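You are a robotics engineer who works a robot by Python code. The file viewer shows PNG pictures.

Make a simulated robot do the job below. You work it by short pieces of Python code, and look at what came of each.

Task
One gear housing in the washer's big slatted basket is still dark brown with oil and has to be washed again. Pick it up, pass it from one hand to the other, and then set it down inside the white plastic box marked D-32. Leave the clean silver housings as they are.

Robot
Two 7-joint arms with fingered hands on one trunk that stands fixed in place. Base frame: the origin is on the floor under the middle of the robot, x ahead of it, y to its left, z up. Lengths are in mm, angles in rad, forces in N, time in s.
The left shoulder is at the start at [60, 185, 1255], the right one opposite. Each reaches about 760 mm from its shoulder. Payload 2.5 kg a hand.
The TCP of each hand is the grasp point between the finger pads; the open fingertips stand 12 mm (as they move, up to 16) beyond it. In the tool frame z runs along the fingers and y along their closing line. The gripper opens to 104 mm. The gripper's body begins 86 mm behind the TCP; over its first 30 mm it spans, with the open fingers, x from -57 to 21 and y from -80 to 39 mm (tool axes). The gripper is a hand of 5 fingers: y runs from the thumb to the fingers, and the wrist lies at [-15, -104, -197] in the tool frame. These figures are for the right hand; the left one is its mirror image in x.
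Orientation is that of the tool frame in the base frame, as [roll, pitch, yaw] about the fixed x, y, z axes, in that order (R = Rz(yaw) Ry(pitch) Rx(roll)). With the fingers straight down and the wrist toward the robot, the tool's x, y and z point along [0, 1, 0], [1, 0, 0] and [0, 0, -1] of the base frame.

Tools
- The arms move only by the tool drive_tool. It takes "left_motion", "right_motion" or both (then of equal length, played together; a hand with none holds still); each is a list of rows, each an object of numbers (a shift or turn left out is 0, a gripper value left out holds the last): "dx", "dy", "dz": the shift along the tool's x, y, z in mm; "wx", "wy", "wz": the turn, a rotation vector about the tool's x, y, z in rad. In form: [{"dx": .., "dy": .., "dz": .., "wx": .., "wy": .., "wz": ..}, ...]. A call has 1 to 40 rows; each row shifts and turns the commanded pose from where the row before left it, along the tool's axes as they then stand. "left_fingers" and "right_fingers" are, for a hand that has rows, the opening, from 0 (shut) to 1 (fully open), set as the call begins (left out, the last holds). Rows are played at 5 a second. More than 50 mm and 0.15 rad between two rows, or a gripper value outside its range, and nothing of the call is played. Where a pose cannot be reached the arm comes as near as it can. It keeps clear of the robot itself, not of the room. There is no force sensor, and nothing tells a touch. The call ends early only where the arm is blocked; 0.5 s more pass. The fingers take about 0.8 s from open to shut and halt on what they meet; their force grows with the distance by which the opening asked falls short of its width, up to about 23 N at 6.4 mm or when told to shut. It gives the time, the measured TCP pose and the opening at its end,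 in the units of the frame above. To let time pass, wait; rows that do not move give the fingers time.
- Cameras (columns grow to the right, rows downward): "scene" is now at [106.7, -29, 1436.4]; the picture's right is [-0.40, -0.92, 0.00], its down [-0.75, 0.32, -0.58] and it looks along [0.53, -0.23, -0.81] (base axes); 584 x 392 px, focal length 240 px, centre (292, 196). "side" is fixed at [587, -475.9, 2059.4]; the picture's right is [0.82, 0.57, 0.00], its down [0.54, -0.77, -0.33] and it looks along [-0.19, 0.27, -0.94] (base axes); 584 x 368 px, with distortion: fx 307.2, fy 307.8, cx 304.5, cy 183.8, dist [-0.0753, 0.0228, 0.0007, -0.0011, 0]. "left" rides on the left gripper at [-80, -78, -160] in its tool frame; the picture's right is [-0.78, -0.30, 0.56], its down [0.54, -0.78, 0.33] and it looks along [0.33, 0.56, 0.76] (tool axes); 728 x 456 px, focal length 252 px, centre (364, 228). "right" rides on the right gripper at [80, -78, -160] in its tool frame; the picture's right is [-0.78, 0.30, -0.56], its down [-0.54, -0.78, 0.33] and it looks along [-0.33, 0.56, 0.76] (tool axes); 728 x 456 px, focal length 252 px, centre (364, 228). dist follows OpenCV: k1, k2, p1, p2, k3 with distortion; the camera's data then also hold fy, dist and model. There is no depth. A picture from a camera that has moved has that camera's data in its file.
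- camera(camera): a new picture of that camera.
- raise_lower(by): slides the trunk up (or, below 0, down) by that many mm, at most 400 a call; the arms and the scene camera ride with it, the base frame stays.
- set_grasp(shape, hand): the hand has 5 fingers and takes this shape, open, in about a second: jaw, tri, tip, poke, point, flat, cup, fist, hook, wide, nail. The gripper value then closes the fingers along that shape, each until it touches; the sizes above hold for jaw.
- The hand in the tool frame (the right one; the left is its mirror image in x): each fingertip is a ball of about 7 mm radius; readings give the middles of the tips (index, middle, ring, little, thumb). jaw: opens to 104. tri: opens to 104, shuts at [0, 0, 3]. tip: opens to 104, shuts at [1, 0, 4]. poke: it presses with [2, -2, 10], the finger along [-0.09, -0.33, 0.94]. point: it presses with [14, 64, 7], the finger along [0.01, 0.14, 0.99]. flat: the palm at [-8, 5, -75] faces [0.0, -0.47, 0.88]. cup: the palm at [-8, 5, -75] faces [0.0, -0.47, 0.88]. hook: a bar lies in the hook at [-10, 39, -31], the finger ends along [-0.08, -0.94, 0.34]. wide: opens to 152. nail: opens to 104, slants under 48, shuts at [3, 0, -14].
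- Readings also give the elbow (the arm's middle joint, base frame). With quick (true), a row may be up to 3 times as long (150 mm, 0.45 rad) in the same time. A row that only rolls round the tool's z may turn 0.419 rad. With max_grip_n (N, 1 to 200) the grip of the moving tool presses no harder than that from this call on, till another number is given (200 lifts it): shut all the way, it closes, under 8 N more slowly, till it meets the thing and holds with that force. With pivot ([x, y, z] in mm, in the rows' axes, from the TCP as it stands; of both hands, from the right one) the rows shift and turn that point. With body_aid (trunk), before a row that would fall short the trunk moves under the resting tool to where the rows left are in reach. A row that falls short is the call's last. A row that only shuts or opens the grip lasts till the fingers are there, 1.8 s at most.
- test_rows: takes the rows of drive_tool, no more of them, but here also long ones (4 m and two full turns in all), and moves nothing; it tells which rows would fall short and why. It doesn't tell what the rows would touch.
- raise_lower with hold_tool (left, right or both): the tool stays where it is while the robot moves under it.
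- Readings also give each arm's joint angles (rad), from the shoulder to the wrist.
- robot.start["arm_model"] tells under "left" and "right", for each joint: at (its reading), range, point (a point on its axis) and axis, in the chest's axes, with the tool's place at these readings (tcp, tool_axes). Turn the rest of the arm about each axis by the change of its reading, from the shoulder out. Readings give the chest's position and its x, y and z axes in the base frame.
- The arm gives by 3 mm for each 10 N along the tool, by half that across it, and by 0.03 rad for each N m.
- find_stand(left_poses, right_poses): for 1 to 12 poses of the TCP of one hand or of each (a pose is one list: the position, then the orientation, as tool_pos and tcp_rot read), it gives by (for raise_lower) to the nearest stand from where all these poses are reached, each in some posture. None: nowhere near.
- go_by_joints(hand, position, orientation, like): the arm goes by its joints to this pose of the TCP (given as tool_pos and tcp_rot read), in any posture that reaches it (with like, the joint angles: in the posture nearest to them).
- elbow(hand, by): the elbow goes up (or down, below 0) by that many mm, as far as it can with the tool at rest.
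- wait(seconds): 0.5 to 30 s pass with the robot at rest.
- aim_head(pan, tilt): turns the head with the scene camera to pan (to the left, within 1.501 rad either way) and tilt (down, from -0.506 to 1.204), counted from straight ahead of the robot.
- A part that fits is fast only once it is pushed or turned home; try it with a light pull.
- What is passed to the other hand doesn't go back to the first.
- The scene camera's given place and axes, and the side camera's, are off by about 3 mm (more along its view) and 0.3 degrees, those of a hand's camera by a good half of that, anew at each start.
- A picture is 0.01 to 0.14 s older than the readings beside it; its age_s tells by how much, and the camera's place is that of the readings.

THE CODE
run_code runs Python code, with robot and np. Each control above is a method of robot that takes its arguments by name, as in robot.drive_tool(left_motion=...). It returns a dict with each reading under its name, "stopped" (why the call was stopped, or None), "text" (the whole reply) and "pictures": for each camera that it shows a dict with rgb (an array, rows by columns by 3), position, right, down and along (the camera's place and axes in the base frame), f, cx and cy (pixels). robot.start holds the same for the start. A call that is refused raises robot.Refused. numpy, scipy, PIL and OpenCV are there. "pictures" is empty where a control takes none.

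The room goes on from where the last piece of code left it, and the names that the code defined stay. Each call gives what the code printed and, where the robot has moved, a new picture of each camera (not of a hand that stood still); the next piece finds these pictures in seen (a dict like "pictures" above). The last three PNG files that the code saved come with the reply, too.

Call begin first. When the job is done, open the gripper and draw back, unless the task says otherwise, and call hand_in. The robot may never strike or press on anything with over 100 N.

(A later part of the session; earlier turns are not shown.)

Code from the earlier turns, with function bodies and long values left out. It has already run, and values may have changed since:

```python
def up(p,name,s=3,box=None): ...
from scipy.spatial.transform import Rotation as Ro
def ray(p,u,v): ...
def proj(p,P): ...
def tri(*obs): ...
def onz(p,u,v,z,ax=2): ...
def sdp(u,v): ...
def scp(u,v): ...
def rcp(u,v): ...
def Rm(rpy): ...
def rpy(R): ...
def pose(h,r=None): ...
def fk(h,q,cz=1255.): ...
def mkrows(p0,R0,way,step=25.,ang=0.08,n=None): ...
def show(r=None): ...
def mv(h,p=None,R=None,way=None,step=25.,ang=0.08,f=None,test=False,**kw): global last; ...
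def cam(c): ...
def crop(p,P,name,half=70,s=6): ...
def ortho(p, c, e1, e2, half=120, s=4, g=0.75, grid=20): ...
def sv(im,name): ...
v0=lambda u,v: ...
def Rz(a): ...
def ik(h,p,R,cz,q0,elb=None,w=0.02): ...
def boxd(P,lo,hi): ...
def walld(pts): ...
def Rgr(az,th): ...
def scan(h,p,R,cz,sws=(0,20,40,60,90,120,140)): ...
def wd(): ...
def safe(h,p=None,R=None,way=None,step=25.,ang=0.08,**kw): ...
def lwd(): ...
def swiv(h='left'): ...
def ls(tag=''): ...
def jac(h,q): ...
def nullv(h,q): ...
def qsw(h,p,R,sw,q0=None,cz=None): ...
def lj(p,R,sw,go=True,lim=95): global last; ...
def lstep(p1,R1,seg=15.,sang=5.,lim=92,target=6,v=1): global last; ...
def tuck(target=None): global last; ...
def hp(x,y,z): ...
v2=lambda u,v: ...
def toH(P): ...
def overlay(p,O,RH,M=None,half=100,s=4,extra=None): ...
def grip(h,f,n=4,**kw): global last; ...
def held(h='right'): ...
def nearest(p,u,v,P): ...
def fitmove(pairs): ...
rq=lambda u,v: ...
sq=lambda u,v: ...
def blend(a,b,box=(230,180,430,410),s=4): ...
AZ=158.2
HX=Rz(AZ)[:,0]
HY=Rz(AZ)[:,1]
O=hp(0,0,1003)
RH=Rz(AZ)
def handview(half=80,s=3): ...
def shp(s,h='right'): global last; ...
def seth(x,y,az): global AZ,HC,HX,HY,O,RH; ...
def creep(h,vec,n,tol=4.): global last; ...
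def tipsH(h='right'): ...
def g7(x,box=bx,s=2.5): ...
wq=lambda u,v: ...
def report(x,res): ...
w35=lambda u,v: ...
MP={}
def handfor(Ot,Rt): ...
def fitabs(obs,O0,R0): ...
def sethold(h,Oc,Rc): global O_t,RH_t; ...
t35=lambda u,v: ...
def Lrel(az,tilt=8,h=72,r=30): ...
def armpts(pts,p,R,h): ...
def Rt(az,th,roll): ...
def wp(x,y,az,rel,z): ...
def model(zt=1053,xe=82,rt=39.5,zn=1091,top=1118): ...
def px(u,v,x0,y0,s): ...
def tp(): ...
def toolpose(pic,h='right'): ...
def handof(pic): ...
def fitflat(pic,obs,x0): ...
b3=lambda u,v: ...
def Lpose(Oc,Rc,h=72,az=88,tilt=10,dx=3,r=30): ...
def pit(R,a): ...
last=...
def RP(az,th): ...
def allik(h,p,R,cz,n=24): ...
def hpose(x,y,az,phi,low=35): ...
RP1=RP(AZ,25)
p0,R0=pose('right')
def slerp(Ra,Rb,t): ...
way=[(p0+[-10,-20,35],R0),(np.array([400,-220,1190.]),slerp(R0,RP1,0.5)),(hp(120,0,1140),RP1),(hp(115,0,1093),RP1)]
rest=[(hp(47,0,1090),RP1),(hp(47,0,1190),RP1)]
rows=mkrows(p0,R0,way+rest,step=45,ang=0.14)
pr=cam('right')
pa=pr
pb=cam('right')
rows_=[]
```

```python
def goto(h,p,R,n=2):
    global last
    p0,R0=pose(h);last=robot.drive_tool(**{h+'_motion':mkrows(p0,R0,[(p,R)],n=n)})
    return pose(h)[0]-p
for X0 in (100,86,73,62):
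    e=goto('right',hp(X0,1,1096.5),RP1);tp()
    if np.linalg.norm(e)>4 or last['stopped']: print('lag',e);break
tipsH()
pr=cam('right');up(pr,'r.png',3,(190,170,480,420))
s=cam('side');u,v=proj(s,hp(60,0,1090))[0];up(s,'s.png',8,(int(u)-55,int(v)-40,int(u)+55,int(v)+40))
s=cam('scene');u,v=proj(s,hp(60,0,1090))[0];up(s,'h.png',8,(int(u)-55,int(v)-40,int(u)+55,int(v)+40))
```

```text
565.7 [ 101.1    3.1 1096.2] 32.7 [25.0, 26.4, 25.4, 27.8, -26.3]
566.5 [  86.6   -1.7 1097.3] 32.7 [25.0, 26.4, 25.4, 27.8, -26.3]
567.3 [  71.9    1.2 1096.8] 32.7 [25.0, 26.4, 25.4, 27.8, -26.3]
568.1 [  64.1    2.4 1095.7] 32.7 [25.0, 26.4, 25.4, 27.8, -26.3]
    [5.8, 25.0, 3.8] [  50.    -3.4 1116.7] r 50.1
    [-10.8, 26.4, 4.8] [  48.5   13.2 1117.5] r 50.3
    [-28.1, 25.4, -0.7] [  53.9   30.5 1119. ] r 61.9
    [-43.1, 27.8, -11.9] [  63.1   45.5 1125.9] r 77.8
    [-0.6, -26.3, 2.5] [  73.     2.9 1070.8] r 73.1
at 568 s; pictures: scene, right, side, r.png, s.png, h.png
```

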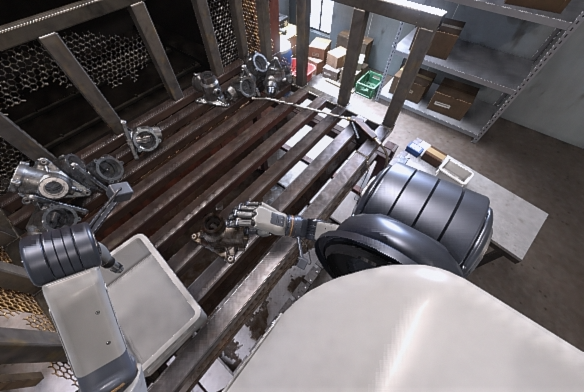

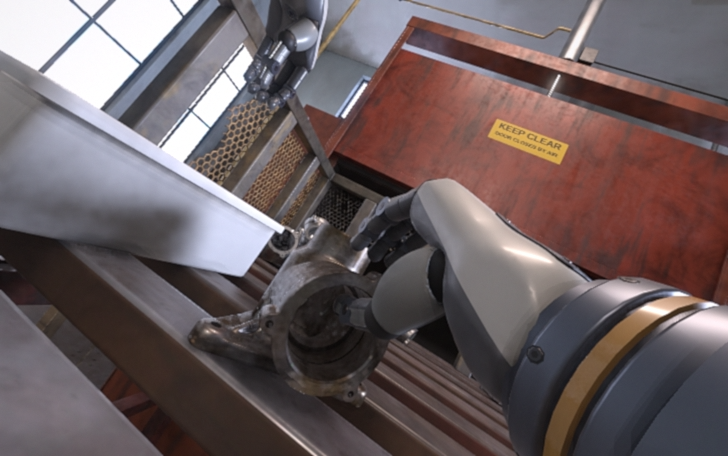

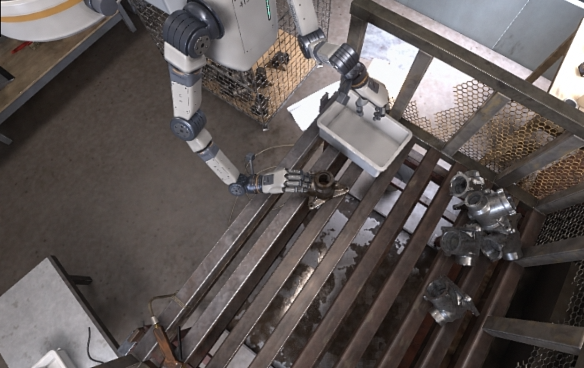

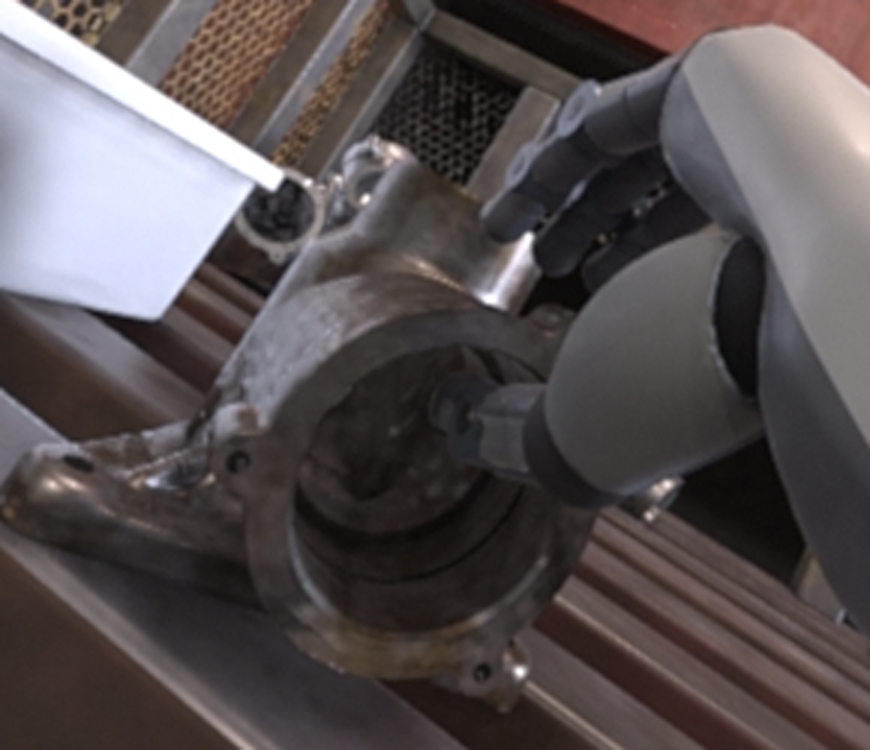

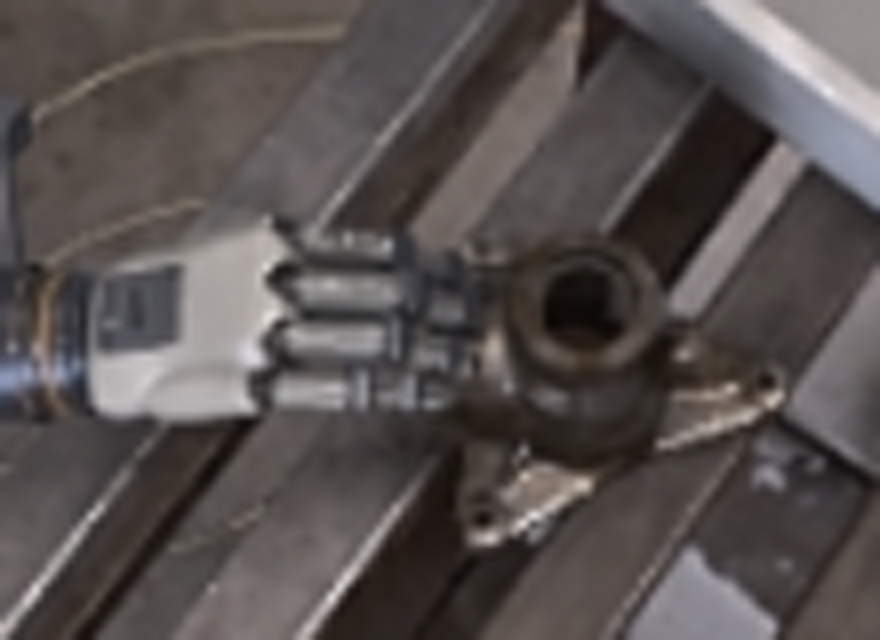

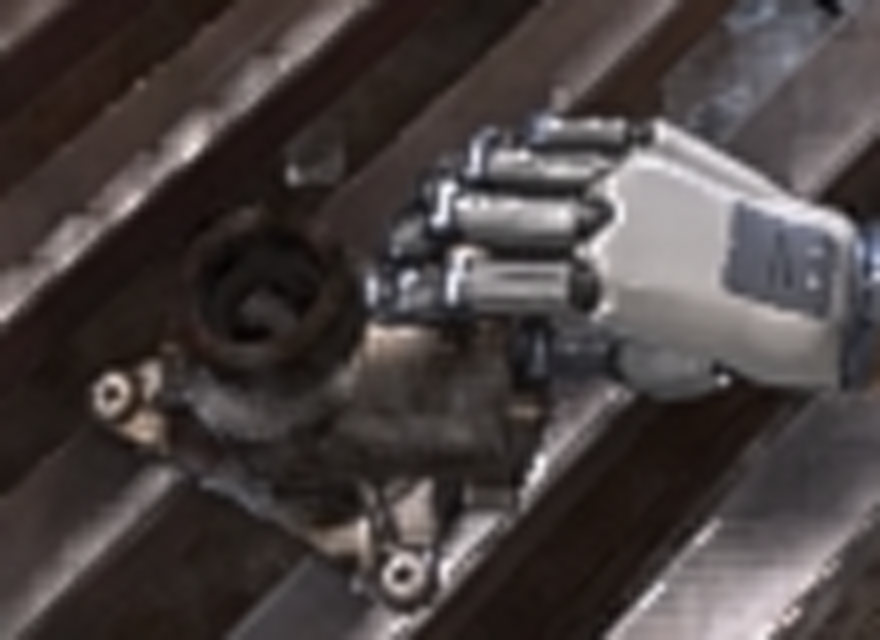

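```python
last=robot.drive_tool(right_motion=[dict(dx=0)]*3,right_fingers=0.2);tp()
for X0,z in ((56,1093.5),(50,1092.5)):
    e=goto('right',hp(X0,0.5,z),RP1);tp()
tipsH()
last=robot.drive_tool(right_motion=[dict(dx=0)]*5,right_fingers=0);tp()
last=robot.wait(seconds=2.5);tp()
tipsH()
q0=cam('right');up(q0,'r.png',3,(190,170,480,420))
s=cam('side');u,v=proj(s,hp(60,0,1090))[0];up(s,'s.png',8,(int(u)-55,int(v)-40,int(u)+55,int(v)+40))
s=cam('scene');u,v=proj(s,hp(60,0,1090))[0];up(s,'h.png',8,(int(u)-55,int(v)-40,int(u)+55,int(v)+40))
```

```text
569.4 [  63.7    2.3 1096.1] 21.5 [17.5, 17.9, 18.6, 19.6, -18.7]
570.2 [5.4800e+01 2.0000e-01 1.0936e+03] 20.5 [17.5, 17.9, 18.6, 19.6, -18.2]
571.1 [  50.7    1.7 1092.5] 20.4 [17.5, 17.9, 18.6, 19.6, -18.2]
    [6.1, 17.5, 4.2] [  39.5   -4.3 1106.6] r 39.7
    [-11.1, 17.9, 3.9] [  39.6   12.9 1107. ] r 41.6
    [-26.6, 18.6, 0.4] [  42.5   28.3 1109.1] r 51.1
    [-42.2, 19.6, -11.5] [  52.9   43.9 1115.1] r 68.7
    [-0.3, -18.2, 3.4] [  55.4    2.  1074.6] r 55.4
573.4 [  50.5    1.6 1092.6] 7.9 [8.5, 9.9, 4.3, 6.3, -10.8]
575.9 [ 5.0400e+01 -9.0000e-01  1.0928e+03] 9.3 [8.6, 9.1, 4.3, 6.3, -11.8]
    [4.3, 8.6, 3.1] [  44.1   -5.2 1099.4] r 44.4
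    [-13.1, 9.1, 4.5] [  42.6   12.2 1099.3] r 44.3
    [-28.1, 4.3, -1.0] [  49.5   27.2 1097.2] r 56.5
    [-43.2, 6.3, -13.5] [  60.1   42.4 1104.1] r 73.6
    [-0.5, -11.8, 0.5] [ 5.4800e+01 -3.0000e-01  1.0818e+03] r 54.8
at 576 s; pictures: scene, right, side, r.png, s.png, h.png
```

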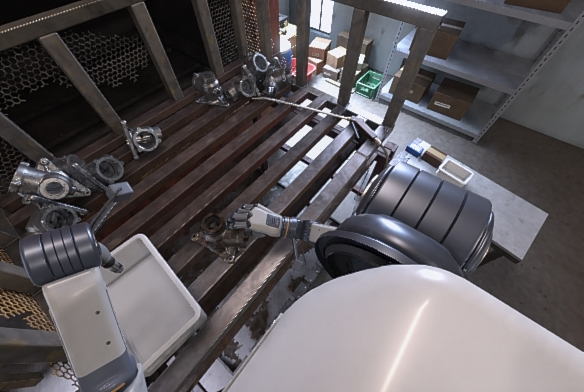

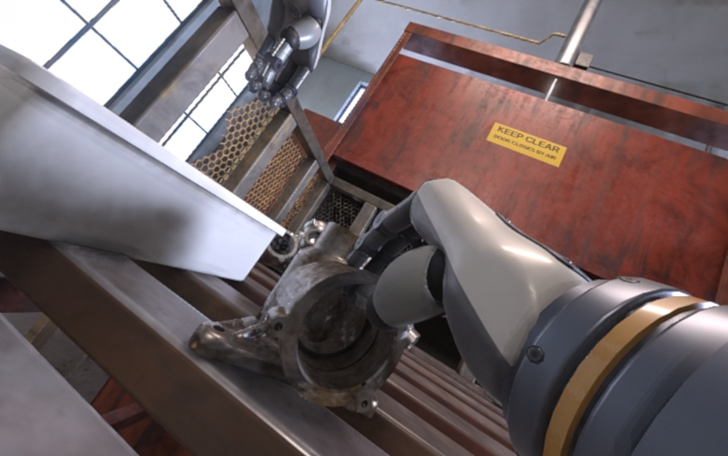

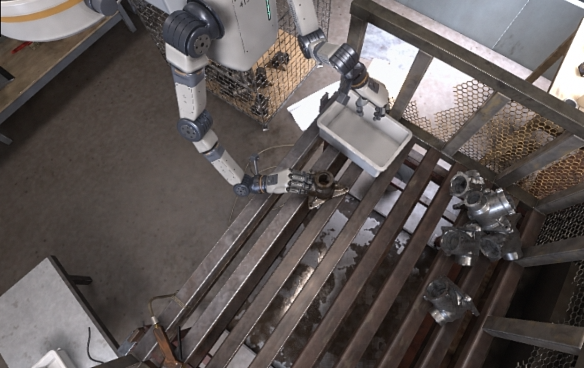

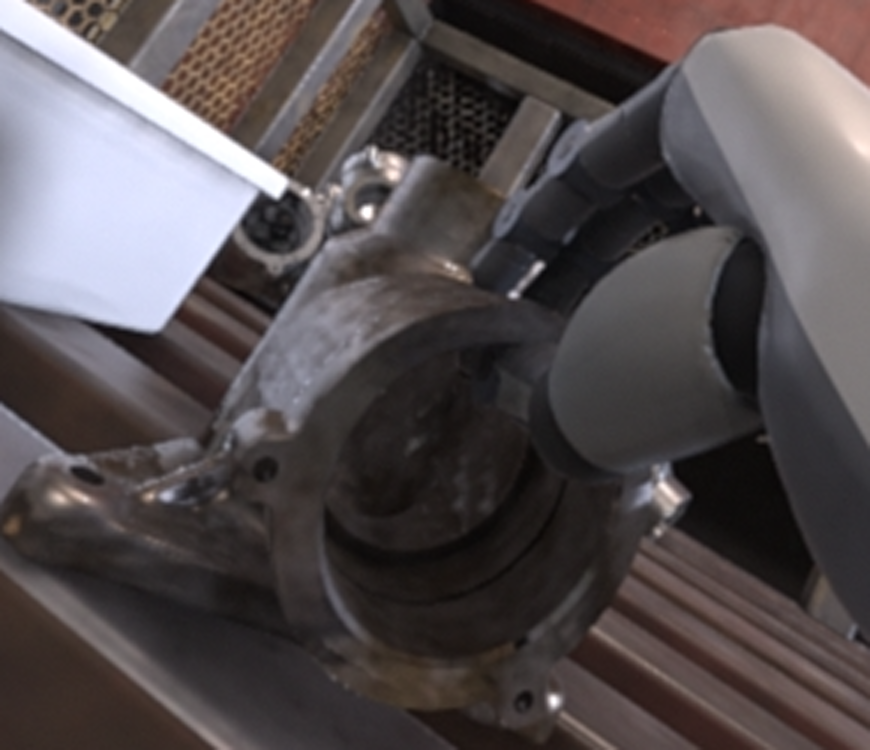

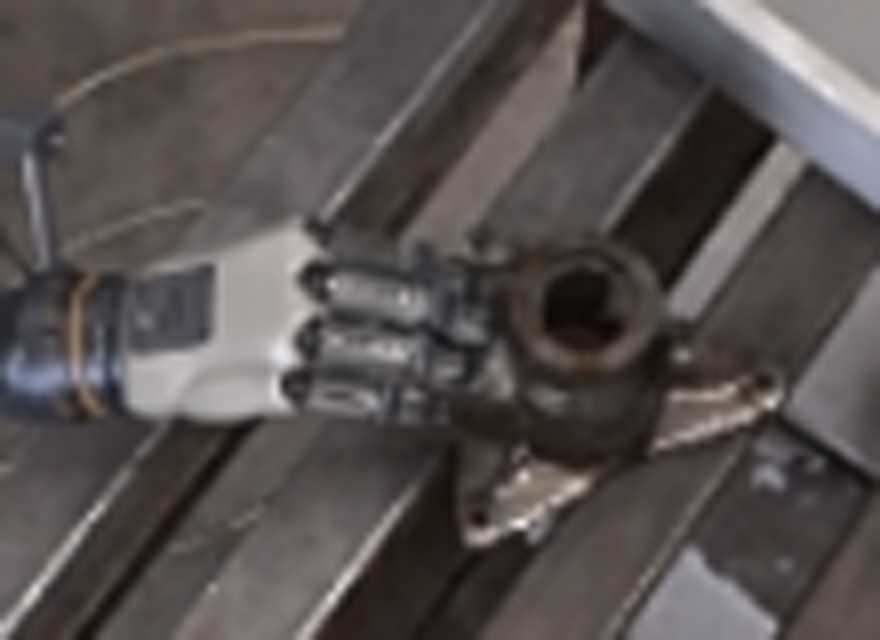

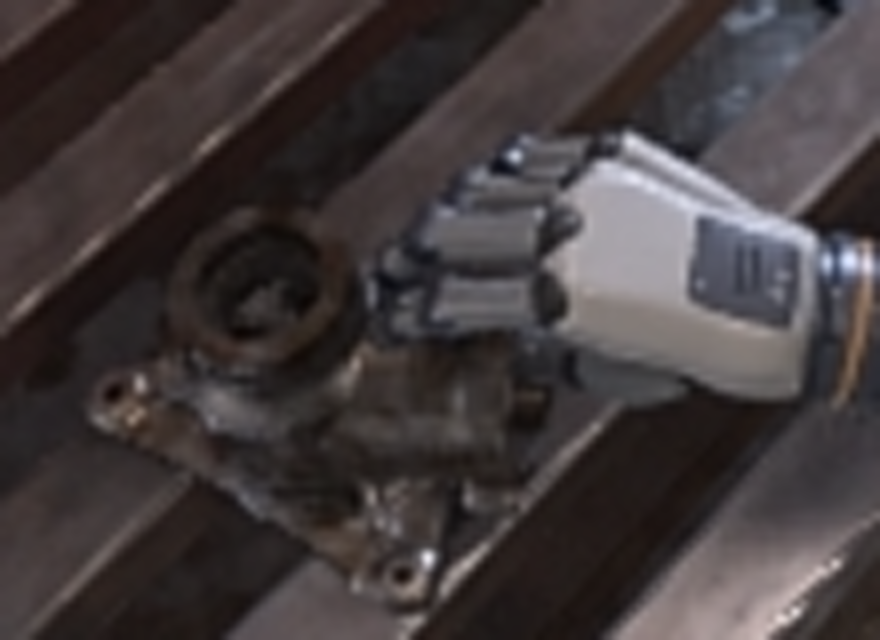

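```python
pA,RA=pose('right');piv=np.array([-90.,1000.]);rel=np.array([toH(pA)[0],pA[2]])-piv;YA=toH(pA)[1]
def arc(phi):
    c,s=np.cos(np.radians(phi)),np.sin(np.radians(phi))
    v=piv+np.array([c*rel[0]-s*rel[1],s*rel[0]+c*rel[1]]);return hp(v[0],YA,v[1])
def views():
    global qq
    qq=cam('right');up(qq,'r.png',3,(190,170,480,450))
    c=pose('right')[0]
    s=cam('side');u,v=proj(s,c)[0];up(s,'s.png',7,(int(u)-55,int(v)-45,int(u)+55,int(v)+45))
    s=cam('scene');u,v=proj(s,c)[0];up(s,'h.png',7,(int(u)-65,int(v)-45,int(u)+55,int(v)+55))
for ph in (4,8,12,16):
    e=goto('right',arc(ph),RP1,n=3);tp()
print(last['right_fingertips'])
views()
```

```text
577.0 [  44.2    1.4 1100.8] 8.0 [8.6, 7.8, 4.3, 6.3, -10.9]
578.6 [  34.5   -1.7 1110.5] 7.4 [5.7, 6.2, 4.3, 6.3, -12.7]
579.7 [ 2.8900e+01 -1.1000e+00  1.1204e+03] 6.5 [4.2, 5.0, 4.3, 6.3, -12.7]
580.9 [ 1.8700e+01 -2.0000e-01  1.1274e+03] 6.1 [4.2, 5.0, 4.3, 6.3, -12.7]
[[5.8, 4.2, 2.2], [-10.8, 5.0, 1.8], [-28.1, 4.3, -1.0], [-43.2, 6.3, -13.5], [-1.3, -12.7, 1.6]]
at 581 s; pictures: scene, right, side, r.png, s.png, h.png
```

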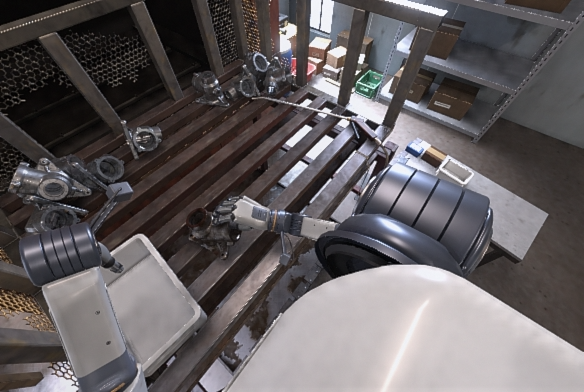

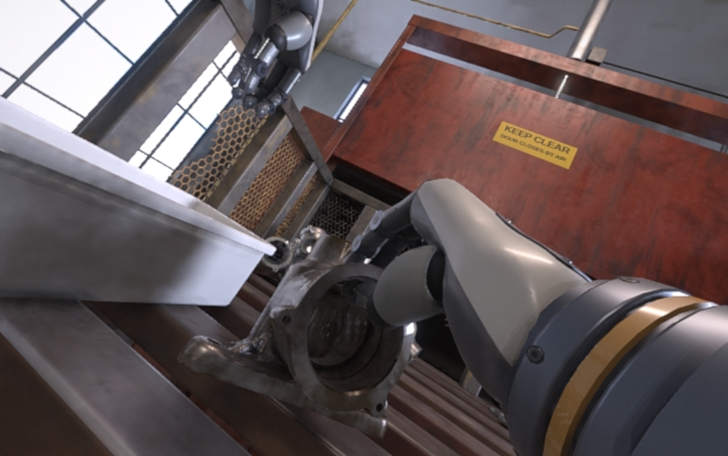

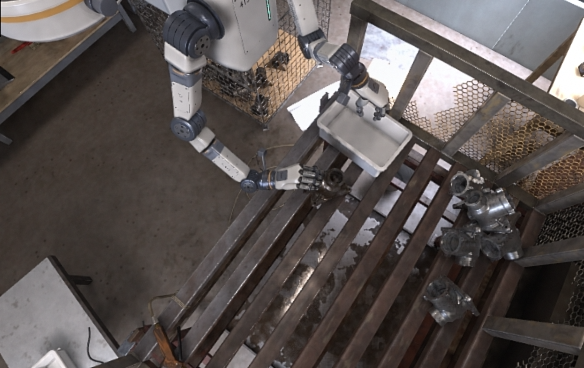

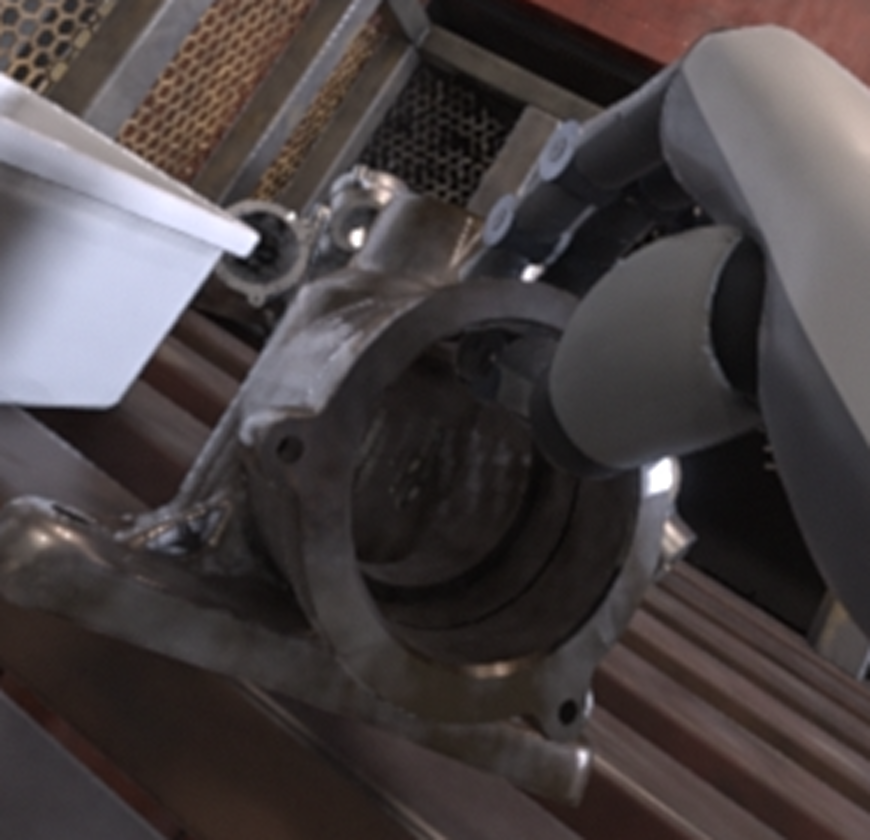

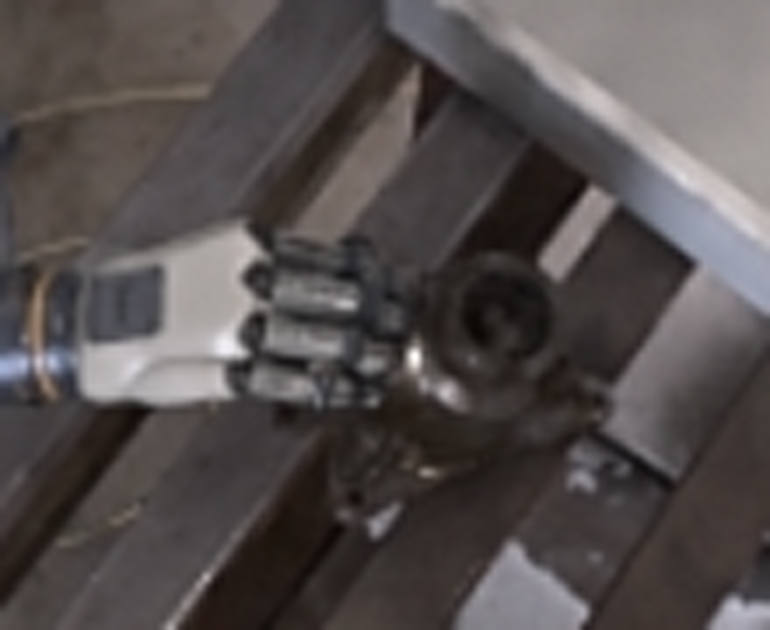

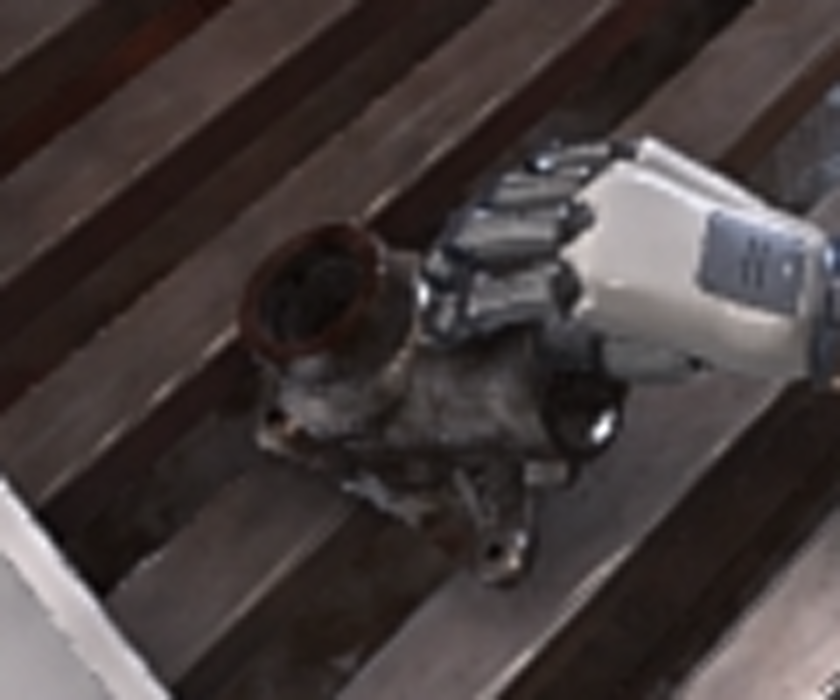

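```python
def o2px(pic,X,u,v,half=55,s=4.5):
    P=hp(X,0,1053)+HY*(u/s-half)+np.array([0,0,1.])*(half-v/s);return proj(pic,P)[0]
r3=lambda u,v:px(u,v,190,170,3)
for k,a1,b1,c1_ in (('H2',(56,290),(62,781-495),(265,469)),('H3',(389,377),(396,870-495),(523,700)),('H1',(301,45),(307,535-495),None)):
    obs=[(pa,*o2px(pa,82,*a1)),(pb,*o2px(pb,82,*b1))]+([(q0,*r3(*c1_))] if c1_ else [])
    P,e=tri(*obs);MP[k]=RH.T@(P-O);print(k,MP[k].round(1),e)
for ph in (20,24,28,32):
    e=goto('right',arc(ph),RP1,n=3);tp()
print(last['right_fingertips'])
views()
```

```text
H2 [ 87.9 -42.8  42.6] [1.0, 0.4, 0.8]
H3 [88.2 29.2 23.5] [1.1, 0.6, 1.0]
H1 [87.8 10.  96. ] [0.6, 0.6]
582.0 [ 9.1000e+00 -1.1000e+00  1.1362e+03] 6.0 [4.2, 5.0, 4.3, 6.3, -12.7]
583.7 [   2.3   -1.2 1141.7] 5.5 [4.2, 5.0, 4.3, 6.3, -12.6]
584.7 [-9.3000e+00 -5.0000e-01  1.1494e+03] 4.7 [5.9, 6.3, 4.3, 6.3, -11.7]
585.7 [-2.1400e+01 -5.0000e-01  1.1517e+03] 4.7 [5.9, 6.3, 4.3, 6.3, -11.7]
[[6.1, 5.9, 2.1], [-11.5, 6.3, 3.3], [-28.1, 4.3, -1.0], [-43.2, 6.3, -13.5], [0.6, -11.7, 2.4]]
at 586 s; pictures: scene, right, side, r.png, s.png, h.png
```

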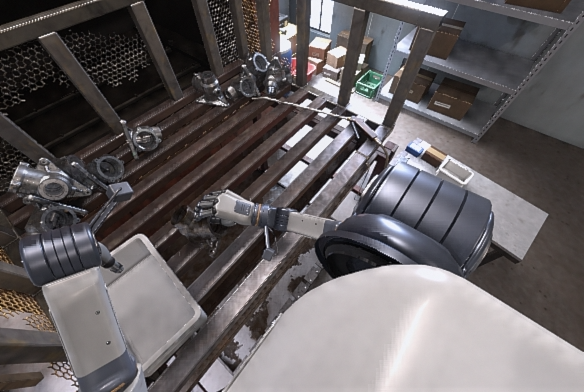

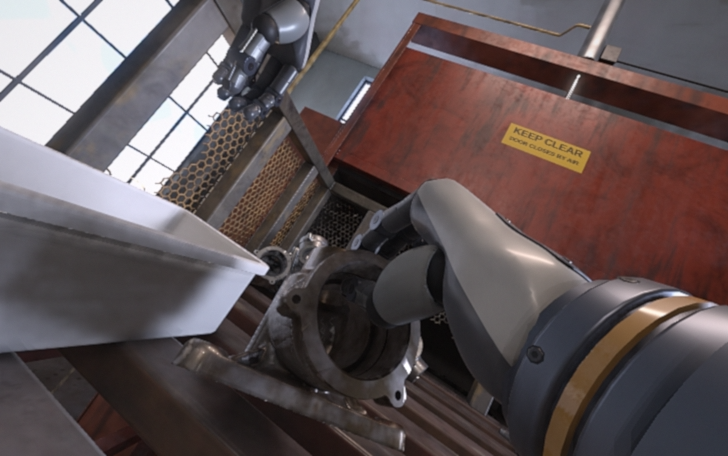

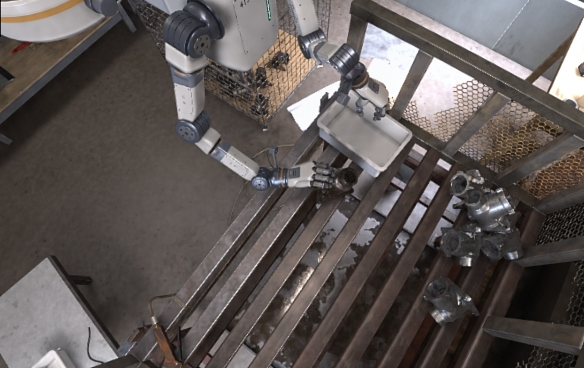

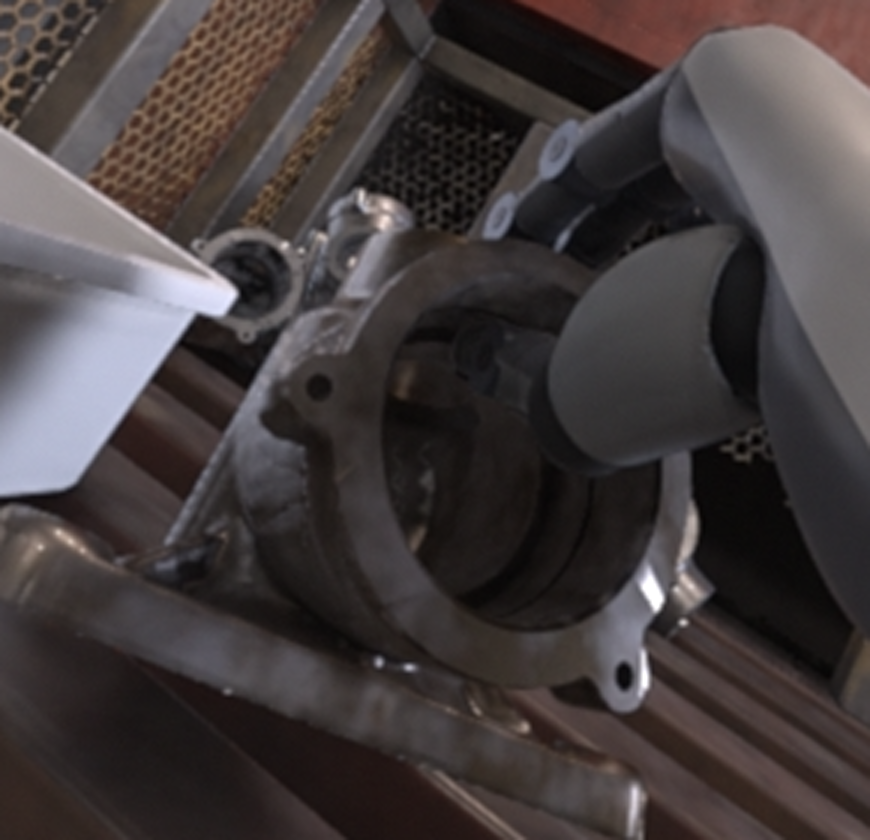

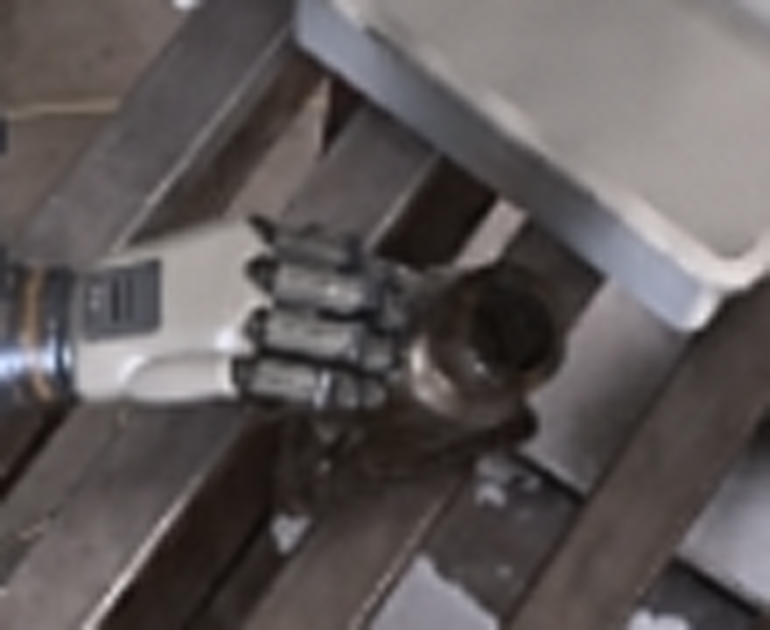

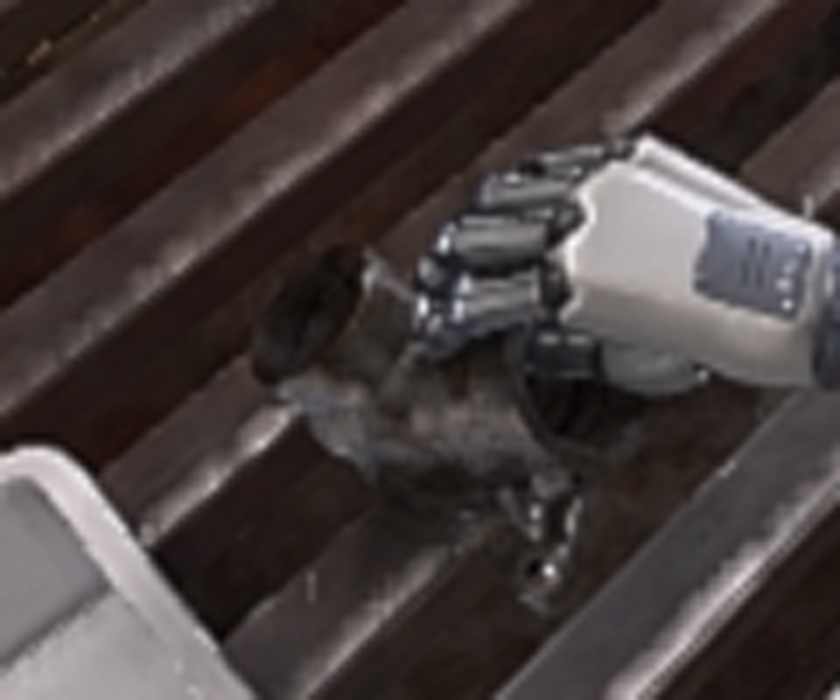

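```python
V={}
def views(left=False):
    c=pose('right')[0]
    p=cam('right');V['r']=(p,190,170,3);up(p,'r.png',3,(190,170,480,450))
    s=cam('side');u,v=proj(s,c)[0];V['s']=(s,int(u)-55,int(v)-45,7)
    if left:
        p=cam('left');V['l']=(p,300,200,3);up(p,'l.png',3,(300,200,600,456))
    else: up(s,'s.png',7,(int(u)-55,int(v)-45,int(u)+55,int(v)+45))
    s=cam('scene');u,v=proj(s,c)[0];V['h']=(s,int(u)-65,int(v)-45,7);up(s,'h.png',7,(int(u)-65,int(v)-45,int(u)+55,int(v)+55))
def ob(k,c,u,v,w=1):
    p,x0,y0,s=V[c];return (k,p,(x0+u/s,y0+v/s),w)
views()
Rc=RH@Ro.from_euler('y',-32,degrees=True).as_matrix();Oc=pose('right')[0]-Rc@[50,0,89]
Oc,Rc=fitabs([ob('H2','r',319,387),ob('H3','r',625,676),ob('A','h',541,570,.6),ob('N','h',310,312,.5),ob('N','s',513,322,.4)],Oc,Rc)
sethold('right',Oc,Rc)
p,R=pose('right');print([(Rc.T@(p+R@t-Oc)).round(1) for t in last['right_fingertips']])
print('COM',Oc+Rc@[12,0,48],'tcp',p)
```

```text
O [ 457.6 -134.8 1044.6] rpy [  -0.4  -29.4 -148.7] res [0.2 0.7 2.  2.1 0.4]
   B [531.3 -90.  996. ]
   A [ 390.9  -93.5 1065.1]
   C [ 463.3 -213.3 1064.3]
   mouth [ 401.3 -169.2 1094.5]
   neck [ 506.3 -106.1 1144.8]
tcp in housing [53.6  1.6 92.7]
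[array([52.2, -4.8, 98.6]), array([50.2, 12.7, 99.6]), array([53.6, 29.6, 97.9]), array([65.5, 45.2, 99.5]), array([50.4,  1.2, 81.2])]
COM [ 468.99639585 -128.27676691 1092.31549879] tcp [ 457.8 -137.3 1151.7]
at 586 s; pictures: r.png, s.png, h.png
```

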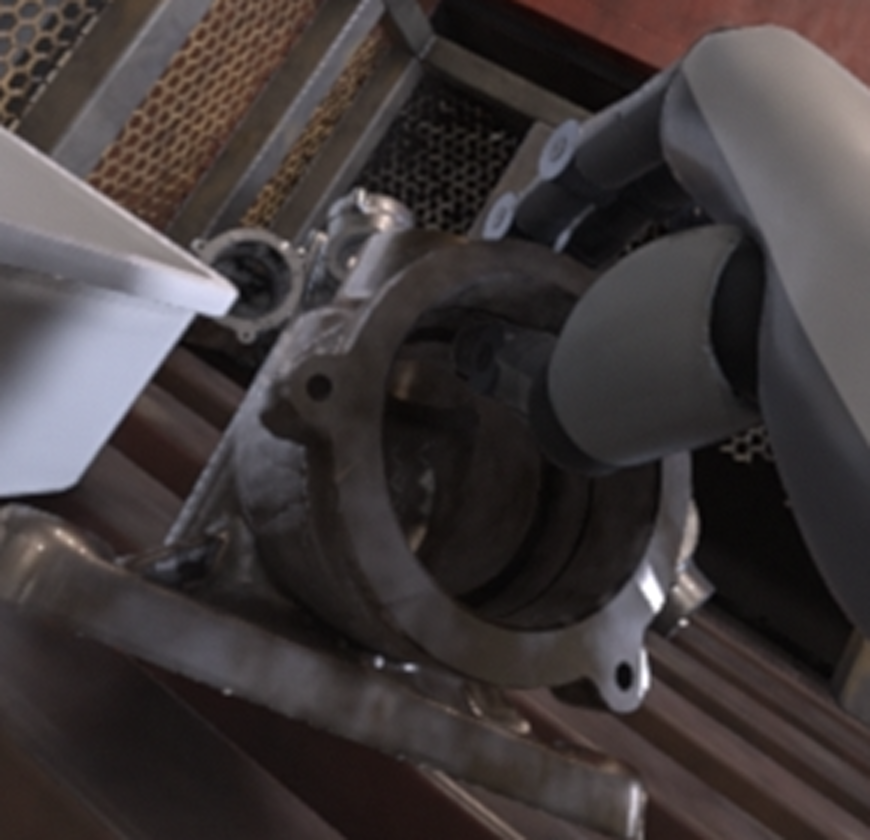

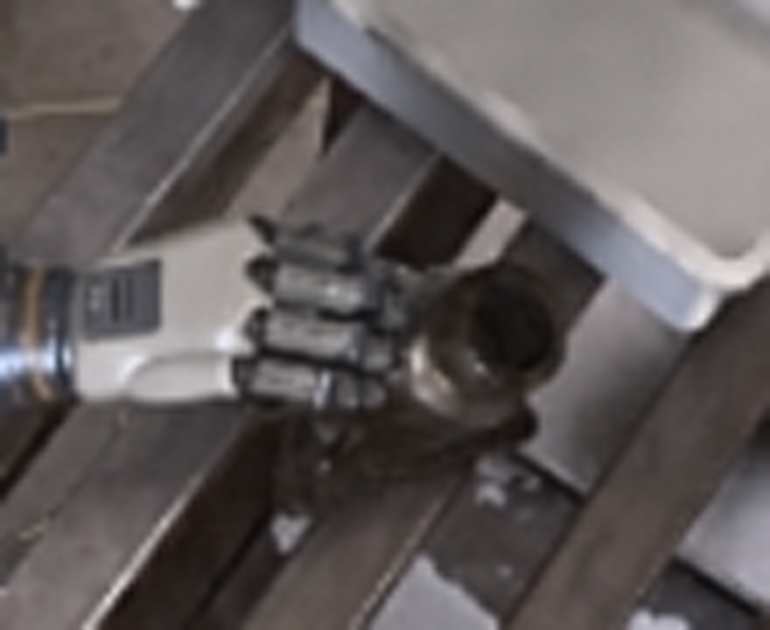

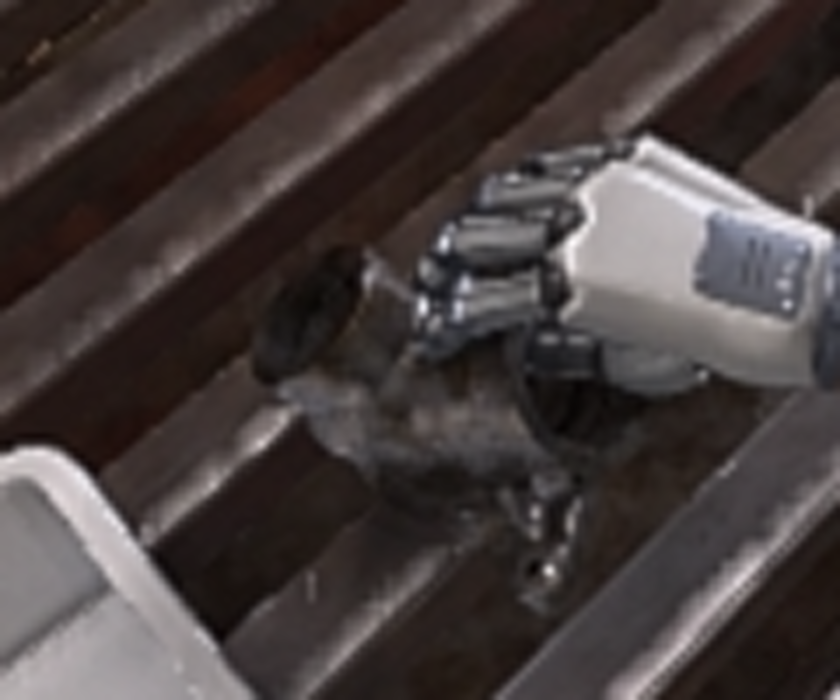

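```python
q1=qq=V['r'][0]
pB=pose('right')[0]
for dz in (6,12,18,25):
    e=goto('right',pB+[0,0,dz]-HX*2,RP1,n=3);tp()
print(last['right_fingertips'])
views()
```

```text
586.8 [ -23.3   -1.3 1158. ] 4.9 [5.9, 6.3, 4.3, 6.3, -11.7]
587.7 [-2.1900e+01 -4.0000e-01  1.1636e+03] 4.9 [6.0, 6.3, 4.3, 6.3, -10.5]
588.7 [ -26.    -1.5 1169.3] 4.9 [6.0, 6.3, 4.3, 6.3, -10.5]
589.6 [-2.2200e+01  1.0000e+00  1.1769e+03] 4.9 [6.0, 6.3, 4.3, 6.3, -10.5]
[[5.1, 6.0, 3.3], [-11.5, 6.3, 3.3], [-28.1, 4.3, -1.0], [-43.2, 6.3, -13.5], [0.8, -10.5, 1.6]]
at 590 s; pictures: scene, right, side, r.png, s.png, h.png
```

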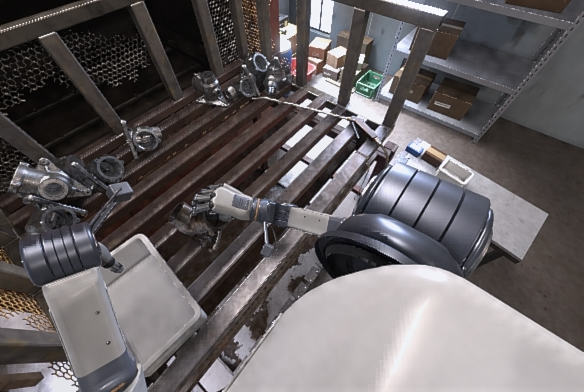

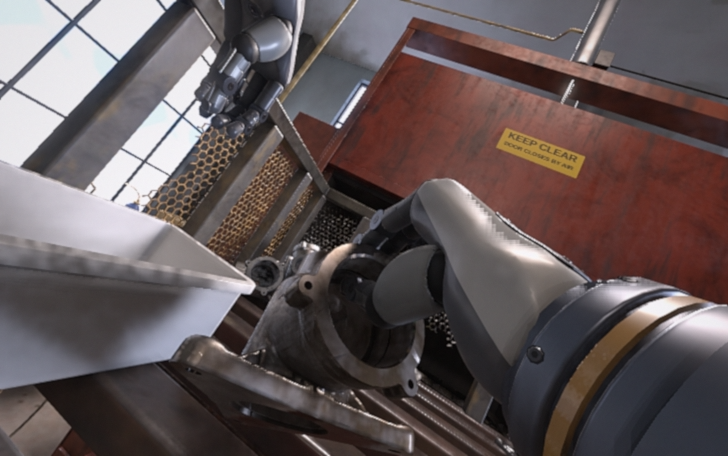

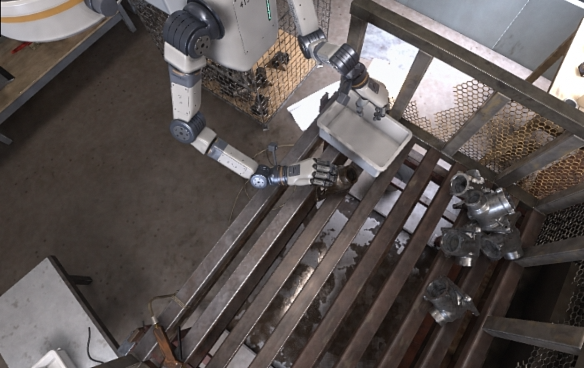

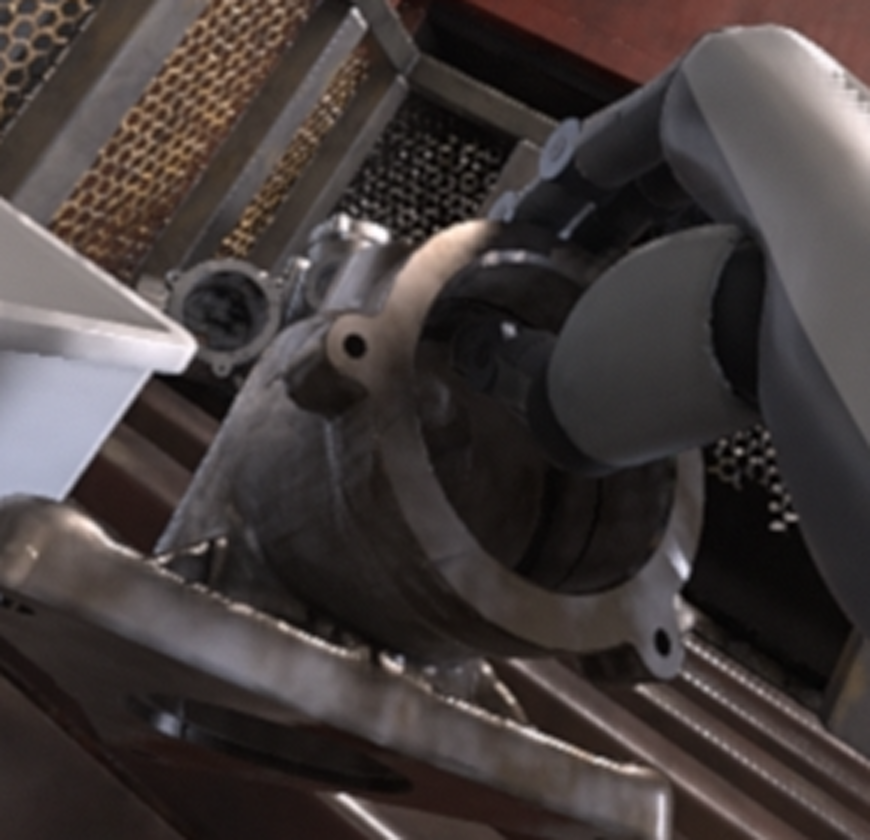

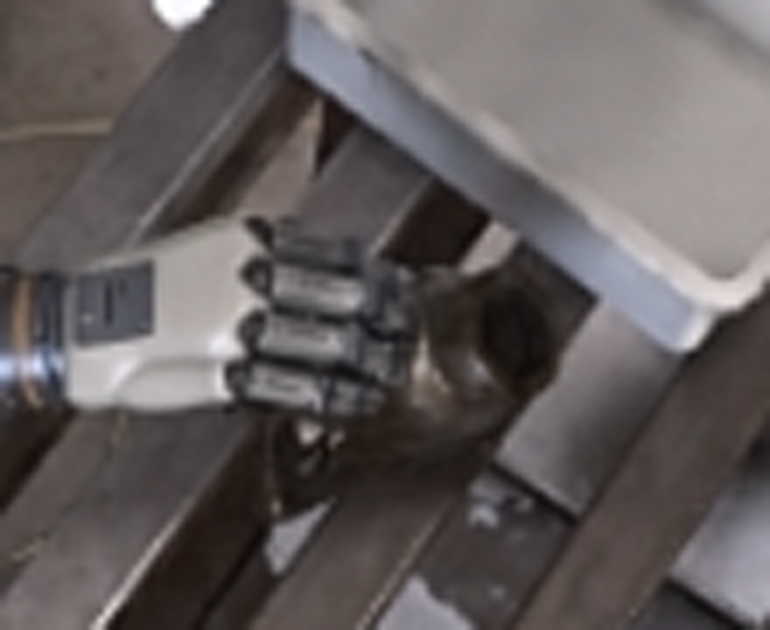

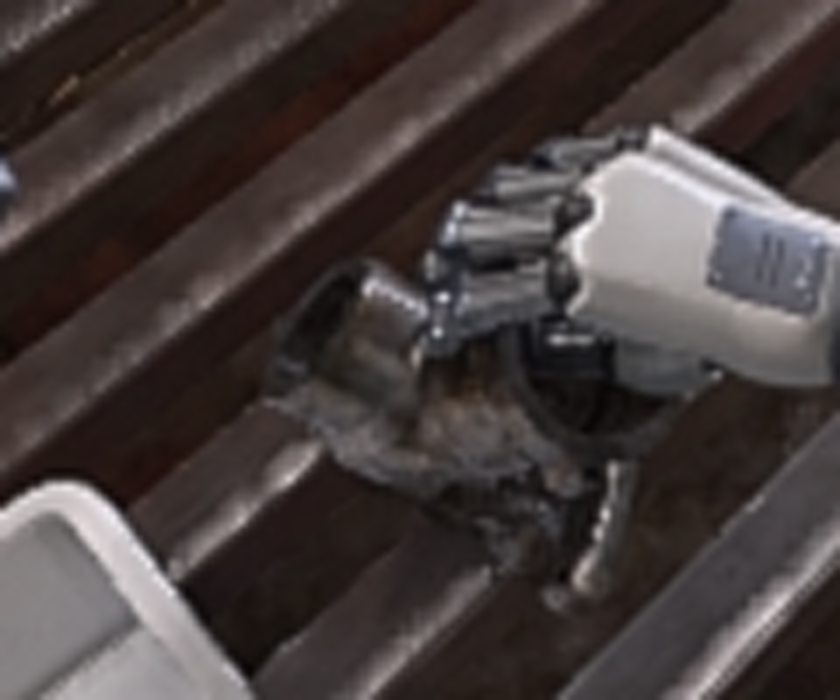

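```python
q2=V['r'][0]
Oc,Rc=held()
Oc,Rc=fitabs([ob('H2','r',355,346),ob('H3','r',662,641),ob('N','h',320,322,.5),ob('N','s',519,325,.4),ob('H2','h',566,480,.4)],Oc,Rc)
sethold('right',Oc,Rc)
p,R=pose('right');print([(Rc.T@(p+R@t-Oc)).round(1) for t in last['right_fingertips']])
print('COM',Oc+Rc@[12,0,48],'tcp',p)
pB=pose('right')[0]
for dz in (7,15):
    e=goto('right',pB+[0,0,dz],RP1,n=3);tp()
q3=cam('right')
sv(blend(q2,q3,box=(160,200,440,456),s=3),'b.png')
```

```text
O [ 451.8 -140.1 1072.8] rpy [  -1.5  -35.  -147.9] res [0.4 1.4 0.3 1.4 3.1]
   B [ 520.5  -97.1 1016. ]
   A [ 387.   -98.1 1097.8]
   C [ 459.6 -217.8 1094.9]
   mouth [ 400.3 -172.7 1128.8]
   neck [ 509.2 -107.6 1167. ]
tcp in housing [53.6 -0.  89.6]
[array([51.6, -5.5, 95.8]), array([51.1, 11.1, 96.9]), array([54.5, 27.9, 94.9]), array([66.7, 43.4, 95.3]), array([50.2, -0.5, 79.5])]
COM [ 467.40646755 -131.79048852 1118.99360496] tcp [ 459.3 -138.1 1176.9]
590.6 [ -21.3    1.3 1184.3] 4.9 [6.0, 6.3, 4.3, 6.3, -10.5]
591.5 [ -21.8    1.2 1191. ] 4.9 [6.0, 6.3, 4.3, 6.3, -11.5]
at 591 s; pictures: scene, right, side, b.png
```

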